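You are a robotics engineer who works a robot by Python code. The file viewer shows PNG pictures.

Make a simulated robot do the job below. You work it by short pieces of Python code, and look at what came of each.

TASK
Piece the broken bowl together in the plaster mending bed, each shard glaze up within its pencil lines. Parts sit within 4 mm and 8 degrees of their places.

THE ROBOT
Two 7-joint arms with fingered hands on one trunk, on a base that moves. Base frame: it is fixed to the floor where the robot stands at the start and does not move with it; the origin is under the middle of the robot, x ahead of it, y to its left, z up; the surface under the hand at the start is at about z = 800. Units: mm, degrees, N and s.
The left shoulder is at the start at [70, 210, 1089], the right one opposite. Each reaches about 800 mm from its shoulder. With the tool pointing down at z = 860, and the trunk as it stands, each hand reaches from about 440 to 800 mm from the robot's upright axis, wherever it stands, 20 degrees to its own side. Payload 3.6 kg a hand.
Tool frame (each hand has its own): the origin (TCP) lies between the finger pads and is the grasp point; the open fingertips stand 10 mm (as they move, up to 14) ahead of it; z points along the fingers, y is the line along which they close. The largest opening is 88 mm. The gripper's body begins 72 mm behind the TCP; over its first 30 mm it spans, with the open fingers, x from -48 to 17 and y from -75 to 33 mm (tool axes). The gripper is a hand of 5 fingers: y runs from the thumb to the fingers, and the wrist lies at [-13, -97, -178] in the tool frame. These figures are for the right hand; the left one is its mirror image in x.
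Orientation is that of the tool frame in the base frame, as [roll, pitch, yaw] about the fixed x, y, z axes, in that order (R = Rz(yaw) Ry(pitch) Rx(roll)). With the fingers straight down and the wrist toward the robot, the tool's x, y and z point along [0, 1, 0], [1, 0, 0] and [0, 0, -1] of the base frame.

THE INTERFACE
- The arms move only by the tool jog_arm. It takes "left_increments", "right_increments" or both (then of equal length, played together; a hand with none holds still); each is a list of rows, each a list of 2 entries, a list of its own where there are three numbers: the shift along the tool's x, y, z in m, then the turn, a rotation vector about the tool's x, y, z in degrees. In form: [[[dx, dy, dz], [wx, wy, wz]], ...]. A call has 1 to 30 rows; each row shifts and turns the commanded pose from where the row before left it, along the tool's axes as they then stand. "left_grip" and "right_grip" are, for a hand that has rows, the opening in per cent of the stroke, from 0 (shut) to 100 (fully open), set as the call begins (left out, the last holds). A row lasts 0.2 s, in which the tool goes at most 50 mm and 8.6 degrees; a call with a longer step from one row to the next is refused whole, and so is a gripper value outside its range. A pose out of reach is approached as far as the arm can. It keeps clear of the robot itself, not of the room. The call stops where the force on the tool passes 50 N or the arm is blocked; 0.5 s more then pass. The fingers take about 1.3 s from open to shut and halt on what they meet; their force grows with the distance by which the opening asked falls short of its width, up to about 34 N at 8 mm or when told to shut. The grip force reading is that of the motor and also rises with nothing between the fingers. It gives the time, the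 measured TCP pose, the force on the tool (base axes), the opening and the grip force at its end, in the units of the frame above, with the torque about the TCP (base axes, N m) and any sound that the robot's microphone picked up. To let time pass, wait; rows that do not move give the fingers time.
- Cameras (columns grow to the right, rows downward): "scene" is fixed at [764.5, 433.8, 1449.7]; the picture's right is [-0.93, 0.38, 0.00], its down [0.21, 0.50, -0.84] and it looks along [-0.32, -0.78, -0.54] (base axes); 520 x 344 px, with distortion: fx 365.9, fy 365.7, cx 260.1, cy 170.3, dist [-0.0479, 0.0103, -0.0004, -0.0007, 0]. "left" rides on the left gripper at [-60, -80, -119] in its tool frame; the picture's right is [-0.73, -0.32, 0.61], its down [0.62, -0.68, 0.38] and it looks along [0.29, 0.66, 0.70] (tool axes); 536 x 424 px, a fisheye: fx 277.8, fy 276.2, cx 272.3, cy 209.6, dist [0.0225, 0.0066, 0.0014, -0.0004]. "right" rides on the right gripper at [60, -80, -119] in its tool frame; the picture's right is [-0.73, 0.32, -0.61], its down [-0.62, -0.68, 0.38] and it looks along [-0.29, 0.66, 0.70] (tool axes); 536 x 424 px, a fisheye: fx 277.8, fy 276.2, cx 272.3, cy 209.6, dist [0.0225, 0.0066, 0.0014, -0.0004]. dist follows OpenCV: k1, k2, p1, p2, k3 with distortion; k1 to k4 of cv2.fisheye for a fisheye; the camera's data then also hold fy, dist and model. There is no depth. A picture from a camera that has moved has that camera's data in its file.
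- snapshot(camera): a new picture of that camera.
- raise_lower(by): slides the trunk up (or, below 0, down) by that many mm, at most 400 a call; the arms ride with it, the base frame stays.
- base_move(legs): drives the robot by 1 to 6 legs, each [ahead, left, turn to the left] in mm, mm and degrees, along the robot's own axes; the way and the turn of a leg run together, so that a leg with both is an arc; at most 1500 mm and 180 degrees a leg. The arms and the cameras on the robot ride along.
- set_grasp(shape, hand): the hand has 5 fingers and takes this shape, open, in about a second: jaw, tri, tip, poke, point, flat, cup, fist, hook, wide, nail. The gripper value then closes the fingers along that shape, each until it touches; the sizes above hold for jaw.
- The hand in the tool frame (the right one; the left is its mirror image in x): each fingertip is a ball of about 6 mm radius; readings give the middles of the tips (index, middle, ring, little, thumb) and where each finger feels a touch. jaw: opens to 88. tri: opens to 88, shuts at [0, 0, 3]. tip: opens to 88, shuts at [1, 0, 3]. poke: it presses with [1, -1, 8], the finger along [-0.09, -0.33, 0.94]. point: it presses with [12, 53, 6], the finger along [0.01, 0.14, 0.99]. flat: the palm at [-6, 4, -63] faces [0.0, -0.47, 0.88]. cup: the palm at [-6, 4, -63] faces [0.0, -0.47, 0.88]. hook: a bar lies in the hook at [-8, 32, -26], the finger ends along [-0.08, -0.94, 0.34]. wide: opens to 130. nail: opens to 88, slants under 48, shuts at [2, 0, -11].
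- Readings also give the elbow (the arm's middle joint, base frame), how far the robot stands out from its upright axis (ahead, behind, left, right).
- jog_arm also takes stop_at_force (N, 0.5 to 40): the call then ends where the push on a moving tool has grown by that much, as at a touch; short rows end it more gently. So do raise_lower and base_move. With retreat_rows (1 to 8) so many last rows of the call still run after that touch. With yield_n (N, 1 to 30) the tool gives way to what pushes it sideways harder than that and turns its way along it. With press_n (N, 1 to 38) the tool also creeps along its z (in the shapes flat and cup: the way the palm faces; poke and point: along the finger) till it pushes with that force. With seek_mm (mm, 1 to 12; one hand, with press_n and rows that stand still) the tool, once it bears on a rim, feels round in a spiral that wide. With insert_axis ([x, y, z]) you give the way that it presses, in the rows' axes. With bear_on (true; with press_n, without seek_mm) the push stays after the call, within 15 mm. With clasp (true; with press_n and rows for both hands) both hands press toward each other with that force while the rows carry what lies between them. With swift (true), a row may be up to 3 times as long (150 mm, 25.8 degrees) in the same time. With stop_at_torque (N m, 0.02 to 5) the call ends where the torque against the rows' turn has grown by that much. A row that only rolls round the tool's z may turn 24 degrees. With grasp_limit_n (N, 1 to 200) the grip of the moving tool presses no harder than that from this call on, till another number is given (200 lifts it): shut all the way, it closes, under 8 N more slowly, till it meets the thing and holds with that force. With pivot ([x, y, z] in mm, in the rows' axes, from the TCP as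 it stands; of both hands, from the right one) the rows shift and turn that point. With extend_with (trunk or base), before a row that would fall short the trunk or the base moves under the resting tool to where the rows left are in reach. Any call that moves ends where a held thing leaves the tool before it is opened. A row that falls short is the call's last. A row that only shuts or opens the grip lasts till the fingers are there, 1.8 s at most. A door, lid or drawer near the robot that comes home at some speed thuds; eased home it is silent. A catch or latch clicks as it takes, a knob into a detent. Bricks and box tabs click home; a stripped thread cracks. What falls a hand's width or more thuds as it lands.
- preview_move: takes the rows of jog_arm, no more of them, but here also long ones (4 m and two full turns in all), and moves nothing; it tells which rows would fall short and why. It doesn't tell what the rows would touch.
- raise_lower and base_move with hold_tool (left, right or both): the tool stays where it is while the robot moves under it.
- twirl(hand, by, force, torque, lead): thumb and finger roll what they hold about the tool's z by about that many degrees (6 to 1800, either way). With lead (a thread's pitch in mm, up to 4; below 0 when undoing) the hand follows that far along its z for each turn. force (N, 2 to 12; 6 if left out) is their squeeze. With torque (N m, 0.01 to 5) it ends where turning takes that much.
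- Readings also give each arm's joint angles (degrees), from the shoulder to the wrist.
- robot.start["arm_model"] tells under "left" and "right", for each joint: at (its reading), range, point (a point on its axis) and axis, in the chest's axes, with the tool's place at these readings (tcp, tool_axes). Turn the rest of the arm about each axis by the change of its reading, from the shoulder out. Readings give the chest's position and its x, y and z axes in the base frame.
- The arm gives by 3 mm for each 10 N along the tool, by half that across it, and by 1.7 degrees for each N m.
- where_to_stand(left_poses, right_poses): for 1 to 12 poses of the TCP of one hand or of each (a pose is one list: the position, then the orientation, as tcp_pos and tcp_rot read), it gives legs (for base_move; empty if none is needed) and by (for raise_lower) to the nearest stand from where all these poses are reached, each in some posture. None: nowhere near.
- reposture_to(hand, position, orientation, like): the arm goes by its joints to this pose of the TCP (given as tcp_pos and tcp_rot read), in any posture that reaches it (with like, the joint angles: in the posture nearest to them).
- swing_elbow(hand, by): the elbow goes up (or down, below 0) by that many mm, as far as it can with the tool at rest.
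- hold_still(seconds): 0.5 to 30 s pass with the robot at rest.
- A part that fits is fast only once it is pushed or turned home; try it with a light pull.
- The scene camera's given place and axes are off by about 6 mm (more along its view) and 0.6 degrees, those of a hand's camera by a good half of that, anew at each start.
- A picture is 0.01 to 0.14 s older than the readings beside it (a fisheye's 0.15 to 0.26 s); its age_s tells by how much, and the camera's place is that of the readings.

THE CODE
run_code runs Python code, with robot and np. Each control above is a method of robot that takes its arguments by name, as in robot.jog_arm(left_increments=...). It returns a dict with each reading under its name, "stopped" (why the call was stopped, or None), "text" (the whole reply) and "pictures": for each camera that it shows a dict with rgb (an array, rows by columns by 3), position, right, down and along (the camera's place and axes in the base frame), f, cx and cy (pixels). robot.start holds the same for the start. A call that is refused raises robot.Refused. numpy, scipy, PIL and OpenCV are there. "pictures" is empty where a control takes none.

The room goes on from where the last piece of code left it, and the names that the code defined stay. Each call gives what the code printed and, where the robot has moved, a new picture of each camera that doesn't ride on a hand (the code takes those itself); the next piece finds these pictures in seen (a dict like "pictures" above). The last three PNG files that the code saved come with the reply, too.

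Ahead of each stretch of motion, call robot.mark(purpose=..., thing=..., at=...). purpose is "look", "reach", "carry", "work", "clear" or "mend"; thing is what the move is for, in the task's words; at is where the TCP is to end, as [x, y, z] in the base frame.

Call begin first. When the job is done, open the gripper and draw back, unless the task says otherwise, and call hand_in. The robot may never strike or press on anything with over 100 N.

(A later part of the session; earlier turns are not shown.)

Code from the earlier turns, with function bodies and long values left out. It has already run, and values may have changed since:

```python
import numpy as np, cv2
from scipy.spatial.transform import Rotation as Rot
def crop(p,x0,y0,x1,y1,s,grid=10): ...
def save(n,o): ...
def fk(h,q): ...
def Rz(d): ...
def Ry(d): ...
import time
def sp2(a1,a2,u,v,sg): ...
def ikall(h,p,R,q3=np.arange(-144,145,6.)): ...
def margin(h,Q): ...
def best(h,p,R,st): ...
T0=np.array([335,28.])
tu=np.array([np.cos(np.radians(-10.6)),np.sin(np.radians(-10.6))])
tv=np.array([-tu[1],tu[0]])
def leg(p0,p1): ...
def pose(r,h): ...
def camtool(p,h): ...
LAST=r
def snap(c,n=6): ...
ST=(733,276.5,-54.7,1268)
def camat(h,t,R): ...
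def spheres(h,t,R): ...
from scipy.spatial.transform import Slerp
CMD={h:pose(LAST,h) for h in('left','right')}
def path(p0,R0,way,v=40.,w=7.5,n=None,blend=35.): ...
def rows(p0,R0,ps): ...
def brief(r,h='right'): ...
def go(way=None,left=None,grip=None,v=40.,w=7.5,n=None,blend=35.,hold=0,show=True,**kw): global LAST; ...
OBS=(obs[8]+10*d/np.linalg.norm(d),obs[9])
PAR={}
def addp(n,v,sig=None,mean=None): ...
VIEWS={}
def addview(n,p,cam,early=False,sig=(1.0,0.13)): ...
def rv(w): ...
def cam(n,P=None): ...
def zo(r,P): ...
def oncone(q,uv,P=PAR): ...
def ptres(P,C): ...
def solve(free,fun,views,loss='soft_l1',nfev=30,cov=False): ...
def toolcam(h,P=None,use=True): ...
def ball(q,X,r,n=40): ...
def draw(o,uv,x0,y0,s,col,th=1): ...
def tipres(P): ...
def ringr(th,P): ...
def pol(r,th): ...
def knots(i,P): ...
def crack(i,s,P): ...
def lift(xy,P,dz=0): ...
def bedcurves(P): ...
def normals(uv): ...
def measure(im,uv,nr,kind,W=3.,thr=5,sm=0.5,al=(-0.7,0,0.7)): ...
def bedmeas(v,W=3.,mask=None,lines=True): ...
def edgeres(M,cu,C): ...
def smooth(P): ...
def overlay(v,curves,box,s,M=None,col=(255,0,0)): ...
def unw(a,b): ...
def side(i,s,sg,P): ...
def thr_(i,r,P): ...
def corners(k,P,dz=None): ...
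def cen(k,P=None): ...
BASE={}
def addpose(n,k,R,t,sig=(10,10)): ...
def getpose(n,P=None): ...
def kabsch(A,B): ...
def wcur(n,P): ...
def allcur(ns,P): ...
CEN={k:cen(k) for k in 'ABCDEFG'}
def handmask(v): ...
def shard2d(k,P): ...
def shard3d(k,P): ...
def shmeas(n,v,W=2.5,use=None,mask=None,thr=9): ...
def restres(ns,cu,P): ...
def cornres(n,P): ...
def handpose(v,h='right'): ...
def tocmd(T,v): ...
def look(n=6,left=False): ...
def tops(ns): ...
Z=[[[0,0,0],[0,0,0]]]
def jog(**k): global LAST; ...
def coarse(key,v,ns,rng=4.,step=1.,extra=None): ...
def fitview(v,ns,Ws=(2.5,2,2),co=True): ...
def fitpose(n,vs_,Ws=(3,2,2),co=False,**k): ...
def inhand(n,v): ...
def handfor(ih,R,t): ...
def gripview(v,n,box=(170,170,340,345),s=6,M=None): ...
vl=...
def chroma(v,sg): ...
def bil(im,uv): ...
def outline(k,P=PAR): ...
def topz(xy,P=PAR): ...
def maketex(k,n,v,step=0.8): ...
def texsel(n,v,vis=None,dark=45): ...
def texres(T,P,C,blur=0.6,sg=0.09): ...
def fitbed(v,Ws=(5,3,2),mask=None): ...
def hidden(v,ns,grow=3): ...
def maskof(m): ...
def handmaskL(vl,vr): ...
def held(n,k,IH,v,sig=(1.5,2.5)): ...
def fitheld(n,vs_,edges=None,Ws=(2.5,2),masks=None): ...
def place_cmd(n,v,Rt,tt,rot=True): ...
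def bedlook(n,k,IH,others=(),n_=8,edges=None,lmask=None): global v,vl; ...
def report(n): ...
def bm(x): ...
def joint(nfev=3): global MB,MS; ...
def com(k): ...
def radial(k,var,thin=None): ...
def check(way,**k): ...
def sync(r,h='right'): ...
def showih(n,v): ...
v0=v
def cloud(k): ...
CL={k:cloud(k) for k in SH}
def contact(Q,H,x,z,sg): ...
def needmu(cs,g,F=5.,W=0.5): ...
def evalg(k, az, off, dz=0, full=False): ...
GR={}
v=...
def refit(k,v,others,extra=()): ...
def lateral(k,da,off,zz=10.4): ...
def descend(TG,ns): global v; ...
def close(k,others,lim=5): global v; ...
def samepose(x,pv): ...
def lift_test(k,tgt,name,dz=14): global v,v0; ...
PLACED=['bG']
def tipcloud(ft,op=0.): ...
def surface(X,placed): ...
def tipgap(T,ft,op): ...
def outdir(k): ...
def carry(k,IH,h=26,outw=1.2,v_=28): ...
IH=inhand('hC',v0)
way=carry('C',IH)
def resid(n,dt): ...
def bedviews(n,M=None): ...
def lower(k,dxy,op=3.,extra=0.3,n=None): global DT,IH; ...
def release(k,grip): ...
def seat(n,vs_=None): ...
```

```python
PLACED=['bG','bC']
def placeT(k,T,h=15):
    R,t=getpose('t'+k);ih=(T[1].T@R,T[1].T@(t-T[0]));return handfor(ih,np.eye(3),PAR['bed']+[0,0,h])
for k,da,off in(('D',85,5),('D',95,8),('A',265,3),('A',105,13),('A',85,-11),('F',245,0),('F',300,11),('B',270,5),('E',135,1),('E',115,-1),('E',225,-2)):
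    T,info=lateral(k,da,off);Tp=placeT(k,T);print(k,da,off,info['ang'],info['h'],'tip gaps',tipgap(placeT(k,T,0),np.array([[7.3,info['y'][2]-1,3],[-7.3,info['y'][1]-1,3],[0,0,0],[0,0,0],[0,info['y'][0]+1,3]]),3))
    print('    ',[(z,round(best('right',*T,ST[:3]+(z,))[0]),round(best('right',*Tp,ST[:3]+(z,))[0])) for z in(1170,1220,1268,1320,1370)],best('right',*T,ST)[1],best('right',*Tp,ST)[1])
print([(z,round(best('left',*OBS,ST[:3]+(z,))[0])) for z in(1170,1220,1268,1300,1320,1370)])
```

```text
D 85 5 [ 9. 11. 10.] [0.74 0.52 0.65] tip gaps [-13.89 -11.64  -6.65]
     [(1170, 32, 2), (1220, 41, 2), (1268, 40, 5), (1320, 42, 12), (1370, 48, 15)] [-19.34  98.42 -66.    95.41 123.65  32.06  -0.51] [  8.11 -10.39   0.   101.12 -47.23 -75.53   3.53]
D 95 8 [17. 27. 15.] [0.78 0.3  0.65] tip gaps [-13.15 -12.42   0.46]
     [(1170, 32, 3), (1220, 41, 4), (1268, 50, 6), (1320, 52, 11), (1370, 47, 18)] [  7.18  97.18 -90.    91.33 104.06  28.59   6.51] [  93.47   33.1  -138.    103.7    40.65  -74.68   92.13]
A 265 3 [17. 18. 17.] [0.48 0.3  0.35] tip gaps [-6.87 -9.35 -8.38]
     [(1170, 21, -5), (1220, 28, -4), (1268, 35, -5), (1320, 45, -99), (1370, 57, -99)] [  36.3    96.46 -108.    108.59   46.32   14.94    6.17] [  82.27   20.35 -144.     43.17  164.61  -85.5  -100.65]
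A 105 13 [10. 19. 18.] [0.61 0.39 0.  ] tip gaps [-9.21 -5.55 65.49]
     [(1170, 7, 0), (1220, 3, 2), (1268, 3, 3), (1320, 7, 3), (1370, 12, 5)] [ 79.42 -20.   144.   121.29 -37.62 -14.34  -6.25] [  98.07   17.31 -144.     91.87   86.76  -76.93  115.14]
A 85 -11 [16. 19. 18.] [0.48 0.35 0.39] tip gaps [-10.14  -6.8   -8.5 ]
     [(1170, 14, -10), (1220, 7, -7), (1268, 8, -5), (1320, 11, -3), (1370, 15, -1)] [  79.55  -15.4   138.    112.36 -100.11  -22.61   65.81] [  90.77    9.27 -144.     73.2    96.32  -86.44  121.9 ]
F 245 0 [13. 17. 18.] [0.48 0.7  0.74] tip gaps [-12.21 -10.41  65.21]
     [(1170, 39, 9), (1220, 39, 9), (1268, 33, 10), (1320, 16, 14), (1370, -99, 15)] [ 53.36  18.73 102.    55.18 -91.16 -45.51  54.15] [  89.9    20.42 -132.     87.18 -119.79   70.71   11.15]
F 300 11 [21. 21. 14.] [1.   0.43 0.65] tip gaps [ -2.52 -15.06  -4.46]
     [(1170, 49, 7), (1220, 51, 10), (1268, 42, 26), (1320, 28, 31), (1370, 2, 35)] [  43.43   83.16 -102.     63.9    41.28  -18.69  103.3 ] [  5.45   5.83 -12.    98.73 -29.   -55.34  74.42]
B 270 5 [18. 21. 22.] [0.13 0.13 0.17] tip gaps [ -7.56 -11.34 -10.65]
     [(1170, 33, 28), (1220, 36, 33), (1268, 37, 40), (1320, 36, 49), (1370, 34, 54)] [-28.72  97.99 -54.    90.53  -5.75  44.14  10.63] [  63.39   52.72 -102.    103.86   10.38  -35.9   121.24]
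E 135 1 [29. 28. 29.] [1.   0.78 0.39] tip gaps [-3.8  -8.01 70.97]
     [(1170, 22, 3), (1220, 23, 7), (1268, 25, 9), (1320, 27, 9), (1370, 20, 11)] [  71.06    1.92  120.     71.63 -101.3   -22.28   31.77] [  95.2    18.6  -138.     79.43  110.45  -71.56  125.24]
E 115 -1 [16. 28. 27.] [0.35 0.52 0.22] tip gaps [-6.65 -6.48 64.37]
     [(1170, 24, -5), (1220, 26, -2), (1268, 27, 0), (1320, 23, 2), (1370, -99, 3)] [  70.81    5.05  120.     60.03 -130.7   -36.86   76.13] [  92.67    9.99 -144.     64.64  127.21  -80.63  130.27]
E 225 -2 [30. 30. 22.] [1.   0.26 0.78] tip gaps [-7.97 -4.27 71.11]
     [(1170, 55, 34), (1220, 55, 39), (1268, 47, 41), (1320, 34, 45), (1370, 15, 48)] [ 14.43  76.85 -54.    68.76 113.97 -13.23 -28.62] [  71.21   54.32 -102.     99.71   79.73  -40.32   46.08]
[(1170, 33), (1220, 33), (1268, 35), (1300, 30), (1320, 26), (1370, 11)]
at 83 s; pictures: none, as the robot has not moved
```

```python
def options(k,st,das,hmax=0.9,amax=31,placed=None):
    for da in das:
        cand=[o for o in GR[k] if o[1]==da and o[5]<=hmax and o[0]<=amax and o[6]<9]
        for o in cand[:1]:
            T,info=lateral(k,da,o[2]);Tp=placeT(k,T);ft=np.array([[7.3,info['y'][2]-1,3],[-7.3,info['y'][1]-1,3],[0,0,0],[0,0,0],[0,info['y'][0]+1,3]])
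            s=spheres('right',*Tp);sl=spheres('left',*OBS);cl=(np.linalg.norm(s[:,None,:3]-sl[None,:,:3],axis=2)-s[:,None,3]-sl[None,:,3]).min()
            print(k,da,float(o[2]),'need',float(o[0]),info['ang'],'h',info['h'],'r',info['r'],'wd',info['wd'],'gaps',tipgap(placeT(k,T,0),ft,3).round(),'margins',round(best('right',*T,st)[0]),round(best('right',*Tp,st)[0]),'clear',round(cl))
options('F',ST,range(50,320,5),1.0);options('B',ST,range(50,320,5),1.0);options('E',ST,range(30,330,5),1.0,33)
```

```text
F 50 -7.0 need 27.7 [28. 28. 22.] h [0.87 0.39 1.  ] r [42.8 89.7 89.7] wd 75.0 gaps [ 65.  72. -12.] margins -99 58 clear 48
F 55 -4.0 need 25.2 [24. 19. 23.] h [0.87 0.22 1.  ] r [48.  89.6 89.7] wd 72.8 gaps [ 18.  71. -12.] margins -99 59 clear 45
F 60 2.0 need 21.5 [21. 12. 20.] h [0.83 0.35 1.  ] r [55.7 89.7 89.7] wd 71.3 gaps [ 16.  72. -12.] margins -99 61 clear 42
F 65 6.0 need 28.1 [19. 22. 23.] h [0.78 0.3  1.  ] r [61.5 89.6 89.7] wd 70.4 gaps [ 15.  72. -12.] margins -99 58 clear 39
F 95 -12.0 need 28.2 [23. 28. 28.] h [0.78 0.96 0.57] r [58.9 47.  62.5] wd 45.0 gaps [ -6.  -3. -12.] margins -99 43 clear 62
F 100 -12.0 need 28.5 [28. 28. 27.] h [0.78 0.96 0.61] r [61.1 45.2 59.9] wd 44.3 gaps [ -5.  -4. -12.] margins -99 40 clear 65
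F 110 2.0 need 29.5 [13. 26. 26.] h [0.22 0.7  0.48] r [89.7 54.8 67.8] wd 73.2 gaps [-5. -5. -9.] margins -99 34 clear 64
F 115 -2.0 need 25.0 [13. 14. 25.] h [0.26 0.96 0.57] r [89.7 47.6 61.9] wd 71.8 gaps [-4. -5. -8.] margins -99 33 clear 71
F 120 -6.0 need 28.2 [17. 20. 27.] h [0.35 1.   0.7 ] r [89.7 41.6 56. ] wd 73.2 gaps [-3. -5. -7.] margins -99 31 clear 77
F 125 -11.0 need 31.0 [21. 29. 31.] h [0.3  1.   0.96] r [89.7 34.5 48. ] wd 76.7 gaps [-2. -6. -8.] margins -99 30 clear 85
F 135 0.0 need 30.7 [25. 28. 30.] h [1.   1.   0.74] r [89.7 39.  54.6] wd 69.2 gaps [-2. -7. 71.] margins -99 27 clear 82
F 145 -15.0 need 28.3 [25. 26. 26.] h [1.   0.91 1.  ] r [89.7 26.6 31.3] wd 76.8 gaps [-5. -4.  9.] margins -99 26 clear 106
F 150 -14.0 need 27.5 [13. 27. 26.] h [1.   0.96 1.  ] r [89.7 26.4 28. ] wd 78.3 gaps [-6. -3. 70.] margins -99 24 clear 109
F 155 -10.0 need 30.5 [12. 28. 28.] h [1.   0.96 1.  ] r [89.7 26.4 28. ] wd 76.4 gaps [-5. -5. 71.] margins -99 23 clear 105
F 200 8.0 need 29.2 [22. 28. 28.] h [1.   0.91 0.96] r [89.7 26.5 26.2] wd 76.9 gaps [-9. -6. 72.] margins -99 16 clear 47
F 205 12.0 need 26.7 [11. 25. 26.] h [1.   0.91 0.96] r [89.7 26.9 26.2] wd 78.8 gaps [-9. -6. 71.] margins -99 15 clear 40
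F 210 15.0 need 26.8 [12. 24. 24.] h [1.   0.91 0.96] r [89.7 28.1 26.2] wd 79.6 gaps [-9. -6. 70.] margins -1 15 clear 35
F 230 2.0 need 30.6 [30. 29. 27.] h [1.   0.7  0.78] r [89.7 54.4 41. ] wd 73.1 gaps [-14.  -9.  70.] margins 20 14 clear 33
F 235 8.0 need 26.1 [20. 26. 25.] h [0.61 0.74 0.78] r [89.7 51.2 38.4] wd 77.2 gaps [-13.  -9.  66.] margins 28 12 clear 35
F 240 4.0 need 22.8 [18. 22. 23.] h [0.57 0.7  0.74] r [89.7 57.1 44.6] wd 74.9 gaps [-13. -10.  66.] margins 31 11 clear 38
F 245 0.0 need 19.6 [13. 17. 18.] h [0.48 0.7  0.74] r [89.7 62.9 50.2] wd 73.0 gaps [-12. -10.  65.] margins 33 10 clear 40
F 250 -3.0 need 26.7 [16. 26. 26.] h [0.35 0.3  0.7 ] r [89.6 70.5 55.1] wd 71.5 gaps [-12. -11.  64.] margins 36 9 clear 45
F 255 -7.0 need 28.3 [15. 28. 28.] h [0.26 0.04 0.7 ] r [89.6 77.1 60.7] wd 75.8 gaps [-11. -13.  64.] margins 37 9 clear 51
F 300 -1.0 need 30.5 [24. 26. 26.] h [0.78 1.   0.22] r [55.6 89.7 89.7] wd 70.7 gaps [ 71. -11.  -5.] margins 42 25 clear 57
F 305 3.0 need 29.8 [22. 23. 23.] h [0.91 1.   0.26] r [49.9 89.7 89.7] wd 70.4 gaps [ 72. -10.  -5.] margins 41 28 clear 62
B 90 -15.0 need 27.4 [27. 25. 22.] h [0.3  0.09 0.04] r [57.9 51.8 64. ] wd 67.8 gaps [-12.  -9. -10.] margins 13 1 clear 103
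B 95 -2.0 need 23.4 [19. 23. 23.] h [0.26 0.04 0.  ] r [72.5 59.8 74.5] wd 78.6 gaps [-12.  -9.  -8.] margins 18 1 clear 87
B 100 0.0 need 26.2 [25. 25. 11.] h [0.22 0.04 0.  ] r [78.1 58.7 72.7] wd 79.3 gaps [-11.  -9.  -3.] margins 18 2 clear 81
B 105 -12.0 need 30.3 [30.  9. 29.] h [0.26 0.   0.04] r [70.6 47.4 57.9] wd 72.5 gaps [-10. -10.  -9.] margins 19 3 clear 88
B 215 -3.0 need 28.3 [26. 28. 28.] h [1.   0.26 0.7 ] r [89.7 46.  32.3] wd 78.4 gaps [-10.  -4.  72.] margins 41 23 clear 70
B 220 -1.0 need 27.2 [25. 26. 26.] h [1.   0.22 0.65] r [89.7 47.5 34.1] wd 79.9 gaps [-9. -5. 71.] margins 41 24 clear 70
B 225 -3.0 need 28.2 [26. 26. 27.] h [1.   0.26 0.48] r [89.7 51.5 39.4] wd 79.6 gaps [-10.  -6.  70.] margins 41 25 clear 70
B 260 12.0 need 28.9 [27. 27. 25.] h [0.13 0.13 0.22] r [66.1 61.1 48.7] wd 69.8 gaps [ -8. -10. -11.] margins 37 39 clear 107
B 265 9.0 need 25.5 [22. 24. 26.] h [0.13 0.09 0.26] r [65.7 67.2 53.8] wd 72.1 gaps [ -8. -11. -11.] margins 37 40 clear 101
B 270 5.0 need 23.1 [18. 21. 22.] h [0.13 0.13 0.17] r [66.1 73.1 60.7] wd 74.7 gaps [ -8. -11. -11.] margins 37 40 clear 93
B 275 5.0 need 27.8 [16. 27. 27.] h [0.13 0.13 0.13] r [63.2 76.7 64.2] wd 75.8 gaps [ -6. -12. -11.] margins 36 41 clear 88
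B 280 1.0 need 27.8 [14. 26. 26.] h [0.13 0.13 0.13] r [63.6 84.  70.8] wd 79.7 gaps [  0.  -8. -10.] margins 36 42 clear 79
E 45 -3.0 need 32.9 [30. 33. 31.] h [0.91 0.83 1.  ] r [42.8 89.7 89.7] wd 73.1 gaps [66. 74. -6.] margins -99 -99 clear 86
E 50 -12.0 need 29.4 [29. 28. 17.] h [0.91 0.   0.87] r [37.3 89.7 89.7] wd 77.9 gaps [63. 70. -6.] margins -99 -99 clear 88
E 55 -7.0 need 25.0 [25. 16. 24.] h [0.87 0.   0.91] r [44.6 89.7 89.7] wd 75.8 gaps [63. 70. -6.] margins -99 -99 clear 84
E 110 3.0 need 31.5 [13. 31. 32.] h [0.26 0.35 0.04] r [89.6 56.4 69.9] wd 79.8 gaps [-8. -7. 64.] margins 27 -2 clear 30
E 115 -1.0 need 29.4 [16. 28. 27.] h [0.35 0.52 0.22] r [89.7 50.2 63.3] wd 77.6 gaps [-7. -6. 64.] margins 27 0 clear 28
E 120 -5.0 need 29.9 [15. 15. 29.] h [0.39 0.78 0.35] r [89.7 42.5 57. ] wd 76.0 gaps [-5. -6. 65.] margins 27 3 clear 26
E 130 0.0 need 31.4 [31. 17. 31.] h [1.   0.78 0.39] r [89.7 41.7 56.2] wd 72.0 gaps [-4. -8. 70.] margins 25 7 clear 32
E 135 1.0 need 28.8 [29. 28. 29.] h [1.   0.78 0.39] r [89.7 39.7 54.7] wd 71.0 gaps [-4. -8. 71.] margins 25 9 clear 37
E 140 2.0 need 30.7 [30. 30. 31.] h [1.   0.83 0.43] r [89.7 37.3 53.1] wd 70.3 gaps [-3. -8. 72.] margins 25 9 clear 44
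E 145 -15.0 need 28.3 [23. 28. 25.] h [1.   0.78 0.87] r [89.7 24.4 31.2] wd 79.1 gaps [-6. -5. 69.] margins 26 11 clear 42
E 150 -14.0 need 27.7 [11. 26. 26.] h [1.   0.91 0.87] r [89.7 23.9 28.2] wd 79.4 gaps [-6. -4. 70.] margins 27 13 clear 46
E 155 -12.0 need 28.2 [10. 27. 27.] h [1.   0.91 0.91] r [89.7 23.7 25.6] wd 79.8 gaps [-7. -4. 71.] margins 30 15 clear 50
E 160 -8.0 need 30.9 [22. 30. 30.] h [1.   0.91 0.91] r [89.7 23.7 25.2] wd 78.1 gaps [-7. -6. 72.] margins 33 15 clear 57
E 205 10.0 need 29.8 [15. 28. 30.] h [1.   0.87 0.87] r [89.7 28.1 24.3] wd 77.6 gaps [-5. -6. 72.] margins 51 33 clear 119
E 210 14.0 need 26.9 [11. 26. 26.] h [1.   0.87 0.91] r [89.7 28.1 24.2] wd 79.7 gaps [-4. -6. 70.] margins 49 35 clear 130
E 215 15.0 need 26.4 [23. 25. 25.] h [1.   0.87 0.83] r [89.7 31.3 24.9] wd 78.7 gaps [-5. -6. 69.] margins 47 39 clear 132
E 220 -1.0 need 31.0 [27. 29. 28.] h [1.   0.39 0.83] r [89.7 52.9 36.7] wd 71.4 gaps [-8. -3. 72.] margins 48 39 clear 114
E 225 -2.0 need 30.0 [30. 30. 22.] h [1.   0.26 0.78] r [89.7 56.3 40.8] wd 69.8 gaps [-8. -4. 71.] margins 47 41 clear 110
E 230 1.0 need 31.4 [31. 31. 21.] h [1.   0.26 0.83] r [89.7 56.1 40.8] wd 72.8 gaps [-7. -5. 70.] margins 44 43 clear 111
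E 285 -2.0 need 32.1 [32. 18. 31.] h [0.26 0.35 0.  ] r [64.8 89.7 79.1] wd 77.9 gaps [15.  9. -8.] margins -99 29 clear 74
E 295 -6.0 need 32.0 [28. 27. 27.] h [0.3  1.   0.22] r [62.9 89.7 89.7] wd 77.2 gaps [72. 14. -8.] margins -99 22 clear 75
E 300 -2.0 need 27.0 [25. 22. 24.] h [0.48 1.   0.3 ] r [56.4 89.7 89.7] wd 75.7 gaps [72. 15. -7.] margins -99 17 clear 74
E 305 2.0 need 26.0 [26. 25. 17.] h [0.61 1.   0.35] r [50.4 89.7 89.7] wd 74.7 gaps [72. 18. -6.] margins -99 12 clear 72
E 310 14.0 need 27.7 [28. 26. 26.] h [0.91 0.78 0.  ] r [35.3 89.7 83.6] wd 76.9 gaps [19. 63. -6.] margins -99 4 clear 73
E 315 11.0 need 32.0 [31. 19. 31.] h [0.96 1.   0.35] r [34.9 89.7 89.7] wd 78.2 gaps [72. 65. -6.] margins -99 0 clear 73
E 320 -5.0 need 32.4 [28. 30. 31.] h [0.65 1.   1.  ] r [48.8 89.7 89.7] wd 66.6 gaps [76. 20. -6.] margins -99 -1 clear 77
at 83 s; pictures: none, as the robot has not moved
```

```python
def clear(k,name,up=45):
    p0,R0_=CMD['right'];nrm=Rz(np.degrees(np.arctan2(CEN[k][1],CEN[k][0])))@np.array([-0.4,0,0.92])
    way=[(p0+nrm*14,R0_),(p0+nrm*14+[0,0,up-13],R0_)]
    return way
K='F';TG,info=lateral('F',245,0.,10.0);print(TG[0],info)
wayc=clear('C','');pre=(TG[0]+[0,0,26],TG[1]);p0,R0_=wayc[-1];mid=Slerp([0,1],Rot.from_matrix([R0_,pre[1]]))
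wayr=[(np.r_[0.6*p0[:2]+0.4*pre[0][:2],945],mid(0.45).as_matrix()),(pre[0]+[0,0,35],pre[1]),pre]
ps=path(*CMD['right'],wayc,v=25,blend=8)+path(p0,R0_,wayr);print(len(ps))
print(robot.preview_move(right_increments=rows(*CMD['right'],ps[:30]))['text'])
```

```text
[ 348.89 -379.8   816.52] {'ang': array([13., 17., 18.]), 'wd': np.float64(73.0), 'h': array([0.48, 0.7 , 0.74]), 'r': array([89.7, 62.9, 50.2]), 'y': array([-42.5,  40.1,  42.5])}
28
right hand would fall short: row 7, 8, 9, 10, 11, 12, 13, 14, 15, 16, 17, 18, 19, 20, 21, 22, 23, 24, 25, 26 (row 7: joint 5, 7 at its end (1 is at the shoulder); short by 19.0 mm and 8.0 degrees; another posture of the arm reaches the last pose; with extend_with the robot looks for a place from which the rows are in reach)
right fingertips at the last pose, as now bent (base frame): [[302.0, -390.0, 840.0], [301.0, -377.0, 840.0], [353.0, -357.0, 890.0], [355.0, -348.0, 896.0], [397.0, -374.0, 841.0]]
at 83 s; pictures: scene
```

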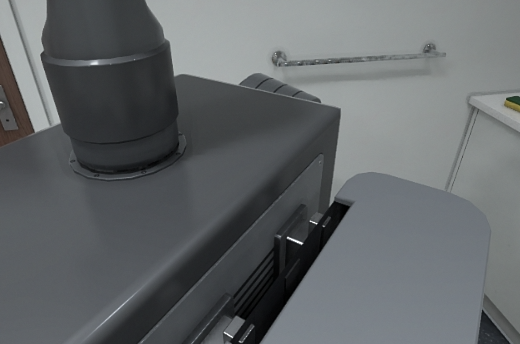

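```python
def sols(T,st=None,h='right',mmin=2):
    st=st or ST;Rb=Rz(st[2]);c=np.array([st[0],st[1],st[3]]);Q,E=ikall(h,Rb.T@(T[0]-c),Rb.T@T[1],np.arange(-144,145,4.))
    if len(Q)==0:return Q,np.zeros(0),E
    m=margin(h,Q);sg=1 if h=='left' else -1;ok=(m>mmin)&((E[:,1]*sg>150)|(E[:,0]>260))&(E[:,2]+st[3]>960);return Q[ok],m[ok],E[ok]@Rb.T+c
def dp(Ts,st=None,jump=22):
    S=[sols(T,st) for T in Ts];val=S[-1][1].copy();nx=[]
    for i in range(len(Ts)-2,-1,-1):
        if len(S[i][0])==0 or len(val)==0:return None
        d=np.abs(S[i][0][:,None]-S[i+1][0][None]).max(2);c=np.where(d<jump,val[None]-d*1e-3,-99);j=c.argmax(1);val=np.minimum(S[i][1],c.max(1));nx.insert(0,j)
    out=[]
    for i in np.argsort(-val):
        if val[i]<0:break
        j=i
        for a in nx:j=a[j]
        out.append((round(val[i],1),S[0][0][i].round(),S[-1][0][j].round(),S[0][2][i].round(),S[-1][2][j].round()))
    return out
def jointpath(q0,q1,st=None,h='right',n=11):
    st=st or ST;Rb=Rz(st[2]);c=np.array([st[0],st[1],st[3]]);o=[]
    for s in np.linspace(0,1,n):
        p,R,P,A=fk(h,np.array(q0)*(1-s)+np.array(q1)*s);o.append((Rb@p+c,Rb@R,P@Rb.T+c))
    return o
def linT(T0,T1,n=25,zmid=940):
    sl=Slerp([0,1],Rot.from_matrix([T0[1],T1[1]]));return [(T0[0]*(1-s)+T1[0]*s+[0,0,1]*np.array(np.sin(np.pi*s)**0.5*max(0,zmid-(T0[0][2]*(1-s)+T1[0][2]*s))),sl(s).as_matrix()) for s in np.clip(np.linspace(0,1,n),0,1-1e-9)]
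o=dp(linT(TG,placeT('F',TG),40))
for a in o[:40:3]:print(a)
print(LAST['right_joint angles'])
for a in o[:1]:
    Q,m,E=sols((TG[0]+[0,0,90],TG[1]));j=np.abs(Q-a[1]).sum(1).argmin();print(Q[j],m[j])
    Q0,m0,_=sols(wayc[-1],mmin=-3);q0=Q0[np.abs(Q0-LAST['right_joint angles']).sum(1).argmin()];print(q0)
    for p,R,P in jointpath(q0,Q[j]):print(p.round(),R[:,2].round(2),'elbow',P[3].round(),'lowest',round((spheres('right',p,R)[:,2]-spheres('right',p,R)[:,3]).min()))
```

```text
(np.float64(2.9), array([  77.,   66., -144.,   55.,  -95.,   49.,  -52.]), array([  92.,   18., -136.,   87., -117.,   68.,   13.]), array([ 456., -165., 1214.]), array([ 711., -187., 1259.]))
(np.float64(2.9), array([  71.,   68., -132.,   55., -102.,   53.,  -53.]), array([  92.,   18., -136.,   87., -117.,   68.,   13.]), array([ 445., -158., 1207.]), array([ 711., -187., 1259.]))
(np.float64(2.9), array([  64.,   70., -120.,   55., -107.,   56.,  -54.]), array([  92.,   18., -136.,   87., -117.,   68.,   13.]), array([ 437., -151., 1200.]), array([ 711., -187., 1259.]))
(np.float64(2.9), array([  57.,   71., -108.,   55., -111.,   58.,  -55.]), array([  92.,   18., -136.,   87., -117.,   68.,   13.]), array([ 431., -144., 1193.]), array([ 711., -187., 1259.]))
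(np.float64(2.9), array([  50.,   72.,  -96.,   55., -115.,   61.,  -56.]), array([  92.,   18., -136.,   87., -117.,   68.,   13.]), array([ 426., -138., 1186.]), array([ 711., -187., 1259.]))
(np.float64(2.9), array([  42.,   72.,  -84.,   55., -120.,   63.,  -58.]), array([  92.,   18., -136.,   87., -117.,   68.,   13.]), array([ 421., -132., 1179.]), array([ 711., -187., 1259.]))
(np.float64(2.9), array([  34.,   71.,  -72.,   55., -124.,   65.,  -59.]), array([  92.,   18., -136.,   87., -117.,   68.,   13.]), array([ 418., -126., 1170.]), array([ 711., -187., 1259.]))
(np.float64(2.9), array([  27.,   70.,  -60.,   55., -128.,   67.,  -61.]), array([  92.,   18., -136.,   87., -117.,   68.,   13.]), array([ 415., -120., 1161.]), array([ 711., -187., 1259.]))
(np.float64(2.9), array([  21.,   68.,  -48.,   55., -133.,   70.,  -63.]), array([  92.,   18., -136.,   87., -117.,   68.,   13.]), array([ 414., -113., 1151.]), array([ 711., -187., 1259.]))
(np.float64(2.9), array([  15.,   66.,  -36.,   55., -139.,   72.,  -66.]), array([  92.,   18., -136.,   87., -117.,   68.,   13.]), array([ 414., -105., 1138.]), array([ 711., -187., 1259.]))
(np.float64(2.9), array([  10.,   62.,  -24.,   55., -146.,   75.,  -69.]), array([  92.,   18., -136.,   87., -117.,   68.,   13.]), array([ 416.,  -97., 1123.]), array([ 711., -187., 1259.]))
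(np.float64(2.9), array([   7.,   58.,  -12.,   55., -154.,   77.,  -74.]), array([  92.,   18., -136.,   87., -117.,   68.,   13.]), array([ 422.,  -88., 1105.]), array([ 711., -187., 1259.]))
[11.6, 28.6, -19.3, 101.2, -161.5, 54.8, 153.6]
[ 101.78   80.93 -144.     71.76 -111.7    66.96  -55.43] 3.0
[  13.     27.75  -16.    106.83 -159.87   62.98  151.86]
[ 857. -313.  927.] [-0.09 -0.51 -0.86] elbow [ 543.  -51. 1007.] lowest 915
[ 881. -316.  929.] [-0.07 -0.7  -0.71] elbow [ 546.  -90. 1033.] lowest 905
[ 884. -328.  926.] [ 0.02 -0.83 -0.56] elbow [ 544. -122. 1063.] lowest 886
[ 868. -349.  919.] [ 0.15 -0.88 -0.45] elbow [ 538. -147. 1097.] lowest 867
[ 832. -377.  912.] [ 0.28 -0.86 -0.42] elbow [ 527. -165. 1131.] lowest 849
[ 777. -407.  907.] [ 0.35 -0.81 -0.48] elbow [ 512. -175. 1165.] lowest 840
[ 704. -434.  906.] [ 0.35 -0.72 -0.6 ] elbow [ 493. -178. 1196.] lowest 844
[ 617. -449.  908.] [ 0.28 -0.6  -0.75] elbow [ 470. -174. 1222.] lowest 857
[ 524. -447.  911.] [ 0.17 -0.45 -0.88] elbow [ 446. -164. 1242.] lowest 874
[ 432. -424.  912.] [ 0.06 -0.24 -0.97] elbow [ 421. -148. 1255.] lowest 886
[ 349. -380.  907.] [-0.01 -0.   -1.  ] elbow [ 397. -129. 1259.] lowest 890
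at 83 s; pictures: none, as the robot has not moved
```

```python
GS=[('F',245,0),('F',60,2),('F',115,-2),('B',270,5),('D',85,5),('A',265,3),('A',85,-11),('A',105,13),('E',115,-1),('E',135,1),('E',225,-2),('E',305,2),('E',55,-7)]
GT={g:(lambda T:(T,placeT(g[0],T,20)))(lateral(*g)[0]) for g in GS}
def standat(u,hd):
    rel=np.radians(abs(hd+100.6));vv=150*np.cos(rel)+145*np.sin(rel)+60+50;x,y=T0+u*tu+vv*tv;return (x,y,hd)
print([g[:2] for g in GS]);t=time.time()
for hd in(-55,-75,-95):
    for u in(200,275,345,425,500,575,650):
        s=standat(u,hd);row=[]
        for g in GS:row.append(round(max(min(best('right',*T,s+(z,))[0] for T in GT[g]) for z in(1180,1230,1280,1330))))
        print(hd,u,np.round(s[:2]),row,'left',round(best('left',*OBS,s+(1280,))[0]))
print(time.time()-t)
```

```text
[('F', 245), ('F', 60), ('F', 115), ('B', 270), ('D', 85), ('A', 265), ('A', 85), ('A', 105), ('E', 115), ('E', 135), ('E', 225), ('E', 305), ('E', 55)]
-55 200 [590. 304.] [12, 6, -99, 43, 11, -99, -99, -1, -99, -9, 39, -99, -99] left -99
-55 275 [664. 291.] [14, -99, -99, 42, 10, -18, 1, 3, -8, 5, 40, -99, -99] left 8
-55 345 [733. 278.] [11, -99, -99, 36, 13, -4, -3, 3, 1, 9, 41, -99, -30] left 34
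-55 425 [811. 263.] [9, -99, -99, 26, 16, 3, -1, 3, 5, 11, 36, -99, -17] left 34
-55 500 [885. 249.] [5, -99, -99, 15, 18, 7, -2, 5, 7, 10, 24, -99, -99] left 31
-55 575 [959. 235.] [3, -99, -99, -1, 8, 9, 1, 8, 7, 12, 17, -99, -99] left 25
-55 650 [1033.  222.] [-99, -99, -99, -99, -99, 9, 8, 7, 13, 15, -99, -99, -99] left 17
-75 200 [588. 294.] [-99, -99, -99, 24, 4, -99, -99, -99, -99, -99, 20, -99, -99] left 29
-75 275 [662. 280.] [6, -99, -99, 31, 11, -99, -99, -1, -99, -15, 34, -99, -99] left 39
-75 345 [731. 267.] [14, -99, -99, 30, 9, -99, -10, 3, -16, 3, 37, -99, -99] left 41
-75 425 [809. 252.] [12, -99, -99, 23, 14, -11, -4, 3, -1, 9, 37, -99, -99] left 43
-75 500 [883. 239.] [9, -99, -99, 15, 16, -3, -2, 3, 3, 9, 31, -99, -99] left 41
-75 575 [957. 225.] [1, -99, -99, 6, 13, 1, -2, 3, 3, 9, 26, -99, -99] left 39
-75 650 [1031.  211.] [-99, -99, -99, -15, 10, 3, -4, 5, 2, 8, -99, -99, -99] left 35
-95 200 [582. 260.] [-99, -99, -99, -10, -99, -99, -99, -99, -99, -99, -99, -99, -99] left 36
-95 275 [656. 246.] [-99, -99, -99, 12, -4, -99, -99, -99, -99, -99, 7, -99, -99] left 45
-95 345 [724. 233.] [-3, -99, -99, 23, 6, -99, -22, -8, -99, -15, 22, -99, -99] left 36
-95 425 [803. 219.] [7, -99, -99, 20, 10, -99, -9, 2, -11, 0, 33, -99, -99] left 25
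-95 500 [877. 205.] [13, -99, -99, 13, 15, -15, -1, 3, 1, 9, 33, -99, -99] left 18
-95 575 [950. 191.] [-99, -99, -99, 3, 13, -8, 2, 3, 3, 9, 20, -99, -99] left 15
-95 650 [1024.  177.] [-99, -99, -99, -11, 8, -4, -1, 3, 3, 9, -99, -99, -99] left 16
11.48288607597351
at 83 s; pictures: none, as the robot has not moved
```

```python
G2=[('F',245,0),('B',270,5),('D',85,5),('A',265,3),('A',105,13),('E',115,-1),('E',135,1),('E',225,-2)];print([g[:2] for g in G2])
zs=(1200,1240,1280,1320,1360,1400)
for hd in(-25,-40,-55):
    for u in(345,425,500,575,650):
        s=standat(u,hd);row=[]
        for g in G2:
            a=[max((round(best('right',*T,s+(z,))[0]),z) for z in zs) for T in GT[g]];row.append(f'{a[0][0]}@{a[0][1]}/{a[1][0]}@{a[1][1]}')
        print(hd,u,np.round(s[:2]),' | '.join(row),'left',[round(best('left',*OBS,s+(z,))[0]) for z in(1240,1320,1400)])
```

```text
[('F', 245), ('B', 270), ('D', 85), ('A', 265), ('A', 105), ('E', 115), ('E', 135), ('E', 225)]
-25 345 [727. 247.] 47@1240/14@1400 | 23@1360/41@1400 | 28@1400/18@1400 | 27@1400/16@1360 | 30@1400/10@1200 | 40@1200/15@1400 | 39@1360/20@1400 | 38@1320/44@1400 left [-99, -99, -99]
-25 425 [806. 233.] 40@1200/13@1400 | 11@1320/33@1400 | 23@1320/20@1400 | 20@1400/21@1400 | 36@1400/10@1240 | 50@1280/16@1400 | 37@1360/21@1400 | 27@1280/39@1400 left [-8, -99, -99]
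-25 500 [879. 219.] 18@1200/15@1400 | -3@1200/33@1400 | 16@1240/24@1400 | 12@1360/26@1240 | 43@1400/9@1400 | 51@1240/21@1400 | 40@1200/25@1400 | 20@1240/39@1400 left [-4, -8, -99]
-25 575 [953. 205.] -99@1400/21@1400 | -99@1400/26@1400 | -99@1400/19@1400 | 0@1280/28@1280 | 44@1400/12@1400 | 45@1200/25@1400 | 43@1200/31@1400 | -99@1400/42@1400 left [-6, -8, -50]
-25 650 [1027.  191.] -99@1400/17@1400 | -99@1400/19@1400 | -99@1400/13@1400 | -99@1400/30@1280 | 42@1240/17@1400 | 28@1200/33@1400 | 30@1200/29@1400 | -99@1400/41@1400 left [-11, -15, -50]
-40 345 [731. 269.] 38@1200/15@1400 | 32@1240/54@1400 | 38@1400/19@1400 | 43@1400/7@1320 | 21@1400/7@1400 | 37@1320/9@1400 | 36@1360/15@1400 | 51@1240/54@1400 left [6, -99, -99]
-40 425 [810. 254.] 42@1200/14@1400 | 19@1320/47@1400 | 31@1320/20@1400 | 32@1400/11@1360 | 22@1400/6@1400 | 37@1320/12@1400 | 41@1200/16@1400 | 46@1240/46@1400 left [14, 9, -99]
-40 500 [883. 241.] 25@1200/14@1400 | 6@1280/40@1400 | 25@1280/25@1400 | 22@1400/16@1200 | 25@1400/10@1240 | 42@1200/15@1400 | 43@1200/18@1400 | 33@1200/43@1400 left [13, 9, 0]
-40 575 [957. 227.] -99@1400/19@1400 | -99@1400/46@1400 | 7@1200/30@1400 | 10@1320/19@1200 | 33@1360/9@1280 | 47@1200/17@1240 | 45@1200/21@1400 | 10@1200/44@1400 left [8, 6, 0]
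-40 650 [1031.  213.] -99@1400/24@1400 | -99@1400/37@1400 | -99@1400/25@1400 | -1@1200/19@1240 | 45@1320/12@1320 | 34@1200/19@1400 | 38@1200/26@1400 | -99@1400/48@1400 left [1, 0, -7]
-55 345 [733. 278.] 39@1240/18@1400 | 36@1320/56@1400 | 46@1360/18@1400 | 57@1400/-4@1240 | 15@1400/7@1400 | 27@1280/1@1360 | 27@1320/12@1400 | 58@1200/50@1400 left [34, 26, -99]
-55 425 [811. 263.] 39@1200/15@1400 | 26@1280/56@1400 | 48@1320/22@1400 | 49@1360/3@1320 | 19@1400/6@1400 | 33@1280/9@1400 | 33@1320/15@1400 | 51@1200/51@1400 left [36, 33, 24]
-55 500 [885. 249.] 26@1200/15@1400 | 15@1240/51@1400 | 39@1200/26@1400 | 37@1240/7@1360 | 20@1400/5@1400 | 38@1240/9@1400 | 38@1280/15@1400 | 40@1200/50@1400 left [32, 30, 24]
-55 575 [959. 235.] -99@1400/18@1400 | -2@1200/49@1400 | 23@1200/31@1400 | 23@1360/9@1400 | 23@1240/6@1240 | 39@1200/11@1400 | 42@1240/16@1200 | 20@1200/48@1400 left [25, 24, 20]
-55 650 [1033.  222.] -99@1400/21@1400 | -99@1400/51@1400 | -99@1400/35@1400 | 9@1200/12@1200 | 30@1400/11@1400 | 35@1200/13@1400 | 40@1200/17@1400 | -99@1400/49@1400 left [17, 16, 13]
at 83 s; pictures: none, as the robot has not moved
```

```python
K='B';TG,info=lateral('B',270,5.,10.2);print(TG[0],info)
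pre=(TG[0]+[0,0,26],TG[1]);p0,R0_=wayc[-1];mid=Slerp([0,1],Rot.from_matrix([R0_,pre[1]]))
wayr=[(np.r_[0.7*p0[:2]+0.3*pre[0][:2],935],mid(0.35).as_matrix()),(pre[0]+[0,0,30],pre[1]),pre]
ps=path(*CMD['right'],wayc,v=25,blend=8)+path(p0,R0_,wayr);print(len(ps))
pv=robot.preview_move(right_increments=rows(*CMD['right'],ps[:30]))['text'];print(pv)
for a in dp(linT(TG,placeT('B',TG),40,925))[:60:6]:print(a)
```

```text
[410.56 -94.69 816.72] {'ang': array([18., 21., 22.]), 'wd': np.float64(74.7), 'h': array([0.13, 0.13, 0.17]), 'r': array([66.1, 73.1, 60.7]), 'y': array([-43.4,  43.4,  38.3])}
19
every row is in reach
right fingertips at the last pose, as now bent (base frame): [[445.0, -59.0, 840.0], [453.0, -70.0, 840.0], [419.0, -114.0, 890.0], [423.0, -123.0, 896.0], [373.0, -123.0, 840.0]]
(np.float64(13.3), array([  62.,   99., -132.,   90.,  151.,  -48., -153.]), array([ 37.,  51., -68., 104.,  19., -40.,  95.]), array([ 334.,  -51., 1264.]), array([ 500., -141., 1107.]))
(np.float64(7.0), array([  73.,  101., -140.,   90.,  146.,  -49., -150.]), array([ 37.,  51., -68., 104.,  19., -40.,  95.]), array([ 328.,  -40., 1259.]), array([ 500., -141., 1107.]))
(np.float64(2.0), array([  20.,   96.,  -96.,   90.,  162.,  -45., -161.]), array([ 37.,  51., -68., 104.,  19., -40.,  95.]), array([ 348.,  -74., 1272.]), array([ 500., -141., 1107.]))
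at 83 s; pictures: scene
```

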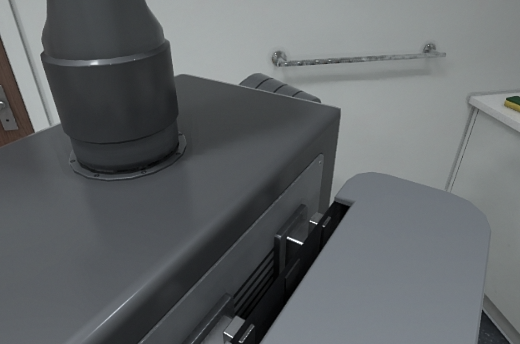

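```python
def carryway(T0_,T,zm=935,h=26):
    p0,R0_=T0_;mid=Slerp([0,1],Rot.from_matrix([R0_,T[1]]));d=np.linalg.norm(T[0][:2]-p0[:2]);f=min(0.85,1-60/d)
    return [(np.r_[p0[:2]+0.06*(T[0]-p0)[:2],p0[2]+50],mid(0.1).as_matrix()),(np.r_[p0[:2]+0.5*(T[0]-p0)[:2],zm-10],mid(0.55).as_matrix()),(np.r_[p0[:2]+f*(T[0]-p0)[:2],zm],mid(0.92).as_matrix()),(T[0]+[0,0,22],T[1]),T]
def pvlong(way,frm=None):
    t=robot.preview_move(right_increments=rows(*(frm or CMD['right']),way))['text'].split('\n')[0];print(t);return t.startswith('every row')
Tp=placeT('B',TG,28)
pvlong(wayc+wayr+[TG]+carryway(TG,Tp)+[placeT('B',TG,12)])
```

```text
right hand would fall short: row 10, 11, 12 (row 10: joint 1, 7 at its end (1 is at the shoulder); short by 73.0 mm and 8.0 degrees; another posture of the arm reaches the last pose; with extend_with the robot looks for a place from which the rows are in reach)
at 83 s; pictures: scene
```

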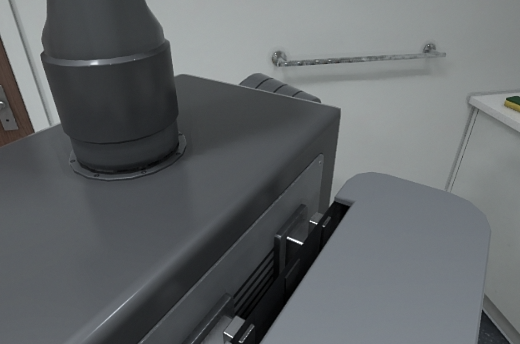

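```python
robot.mark(purpose='clear',thing='wall shard with the inner red flower in the bed',at=[float(a) for a in wayc[-1][0]])
r=go(wayc,v=25,blend=8,show=False);print(r['stopped'])
robot.mark(purpose='reach',thing='wide wall shard with two blue flowers',at=[float(a) for a in TG[0]])
r=go(wayr,grip=100,hold=1)
v=look(8,left=True);vl2='L'+v[1:];M=fitview(v,['tB','tA']);M=refit('B',v,['tA'],['L0']);a=handpose(v);print('hand-target',a[0]-TG[0],np.degrees(Rot.from_matrix(a[1]@TG[1].T).as_rotvec()))
save('a.png',overlay(v,tops(['tB','tA','tD']),(0,60,400,424),3.0,M));save('b.png',crop(VIEWS[vl2],310,100,500,310,5.5))
```

```text
None
right meas-cmd [-1.3  1.3 -1.5] [-0.18 -0.26  0.  ]
t 88.5 stopped None {'right_tcp_pos': [409.3, -93.4, 841.2], 'right_tcp_rot': [179.6, 0.3, 127.3], 'right_contact_force': [-0.6, 0.4, 0.3], 'right_wrist_torque': [-0.01, 0.01, 0.01], 'right_gripper_width': 85.6, 'right_finger_force': 0.1, 'right_shape': 'tri', 'right_fingertips': [[7.3, 49.5, 2.1], [-7.1, 50.0, 2.9], [-21.4, -5.8, -45.7], [-30.3, -6.9, -52.6], [0.6, -50.0, 1.1]], 'right_joint angles': [23.2, 101.8, -97.6, 96.0, -20.2, 45.8, 21.1], 'right_elbow': [341.3, -64.6, 1294.5], "right joints allow a turn about the tool's z of": [90.0, -160.0], 'chest position': [731.5, 275.2, 1265.4]}
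R30 rms 0.72 n 158 [-1.57  1.57 -0.87 -0.51  0.04 -0.06]
refit tB 0.55 [ 0.1  -0.09  0.7   0.18 -1.37  0.32] [-2.09  0.28  0.33 -0.04  0.01 -0.11]
hand-target [-2.62  0.71 24.85] [-0.26 -0.35 -0.19]
at 89 s; pictures: scene, a.png, b.png
```

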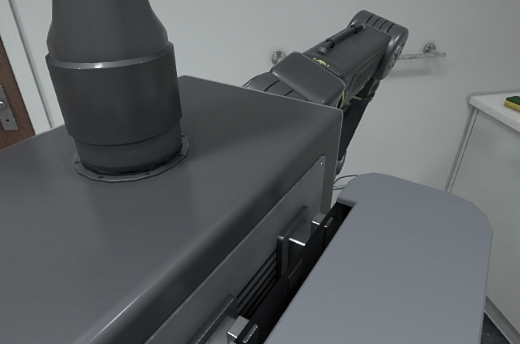

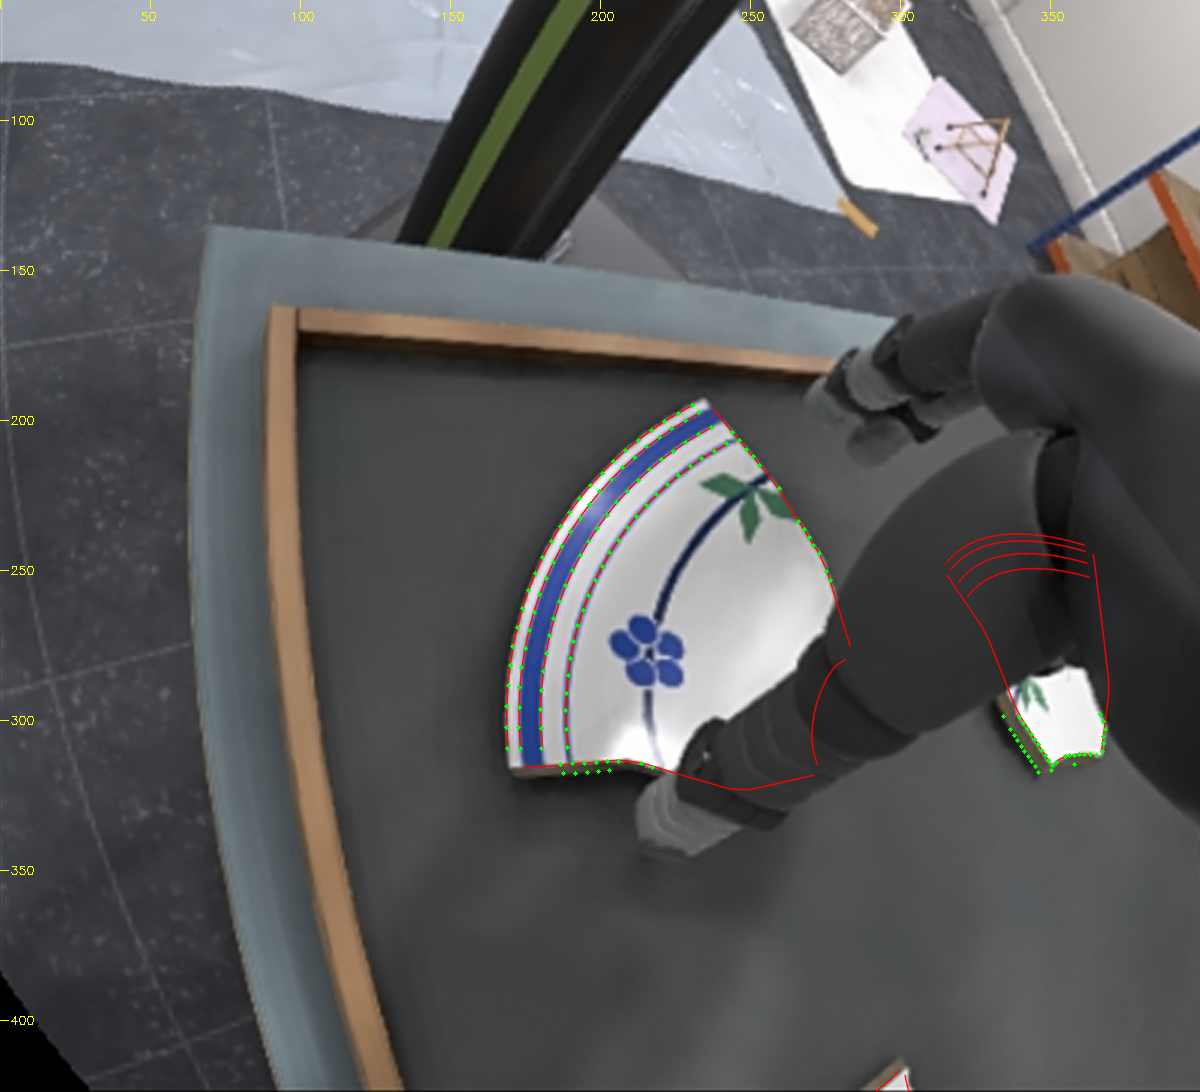

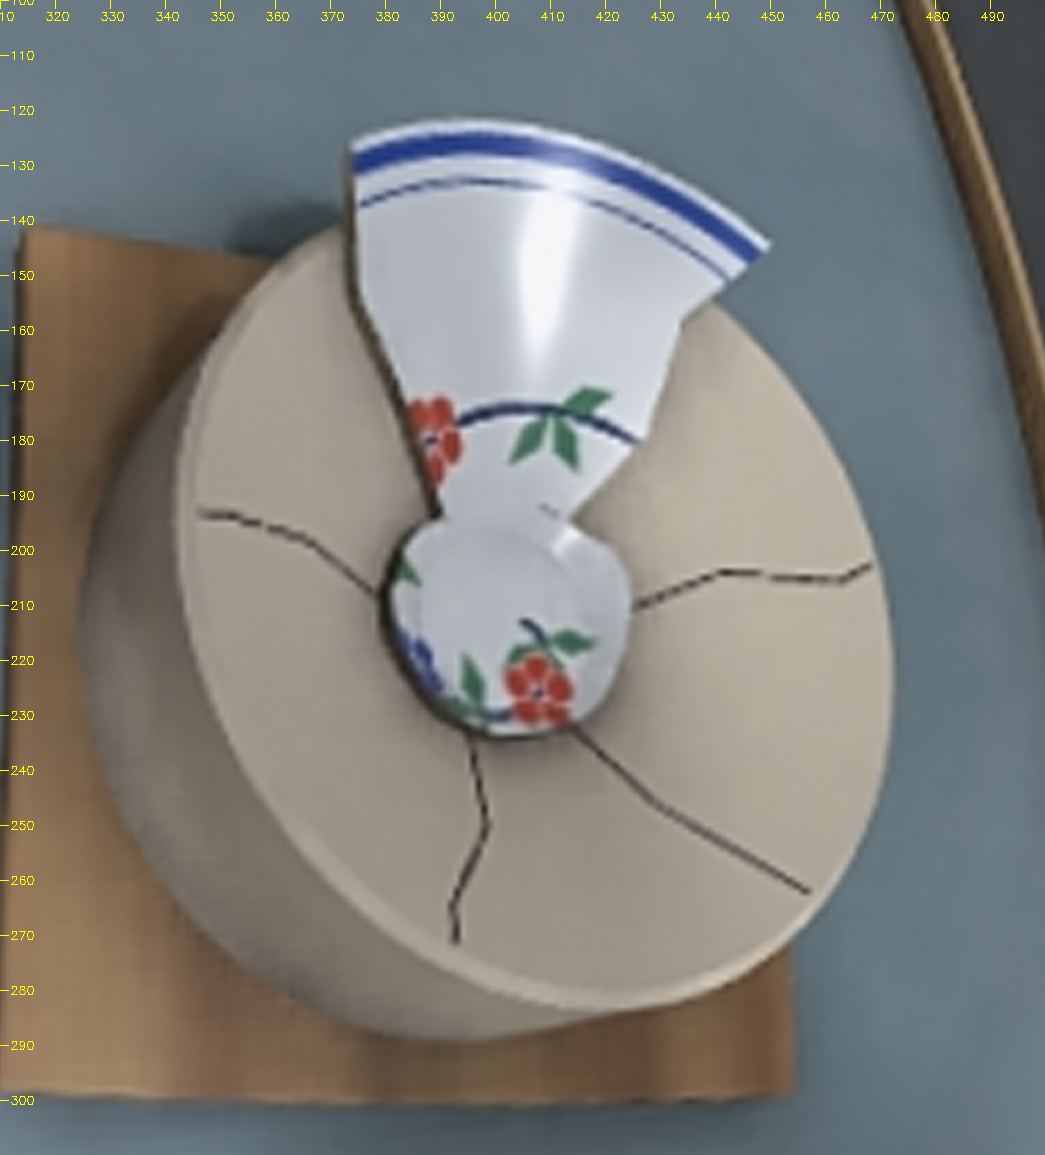

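```python
print(maketex('B','tB',v));TG,info=lateral('B',270,5.,10.2);print(info)
err=descend(TG,['tB','tA'])
if np.abs(err[:2]).max()<1.6 and abs(err[2])<1.0: close('B',['tA'])
else: save('a.png',gripview(v,'tB',(160,160,360,380),5))
```

```text
1117
{'ang': array([19., 17., 20.]), 'wd': np.float64(74.8), 'h': array([0.13, 0.  , 0.  ]), 'r': array([66.1, 73.5, 61.3]), 'y': array([-43.4,  43.4,  38.5])}
right meas-cmd [-1.6  0.9  0.2] [-0.16 -0.15  0.01]
t 90.0 stopped None {'right_tcp_pos': [411.7, -94.5, 818.1], 'right_tcp_rot': [179.8, -0.2, 127.9], 'right_contact_force': [-0.9, -0.1, -0.1], 'right_wrist_torque': [-0.02, 0.03, 0.03], 'right_gripper_width': 85.6, 'right_finger_force': 0.0, 'right_shape': 'tri', 'right_fingertips': [[7.3, 49.5, 2.1], [-7.1, 50.0, 2.9], [-21.4, -5.8, -45.7], [-30.3, -6.9, -52.6], [0.6, -50.0, 1.1]], 'right_joint angles': [22.6, 97.6, -97.8, 92.8, -20.1, 44.6, 21.0], 'right_elbow': [345.4, -72.9, 1276.1], "right joints allow a turn about the tool's z of": [150.0, -160.0], 'chest position': [731.6, 275.0, 1265.4]}
R31 rms 0.4 n 146 [-1.15 -0.25  1.55 -0.07 -0.01 -0.07]
hand-target (tool axes) [-0.65  1.71 -2.  ] [ 0.07  0.08 -0.06] z over tray [12.21]
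at 90 s; pictures: scene, a.png
```

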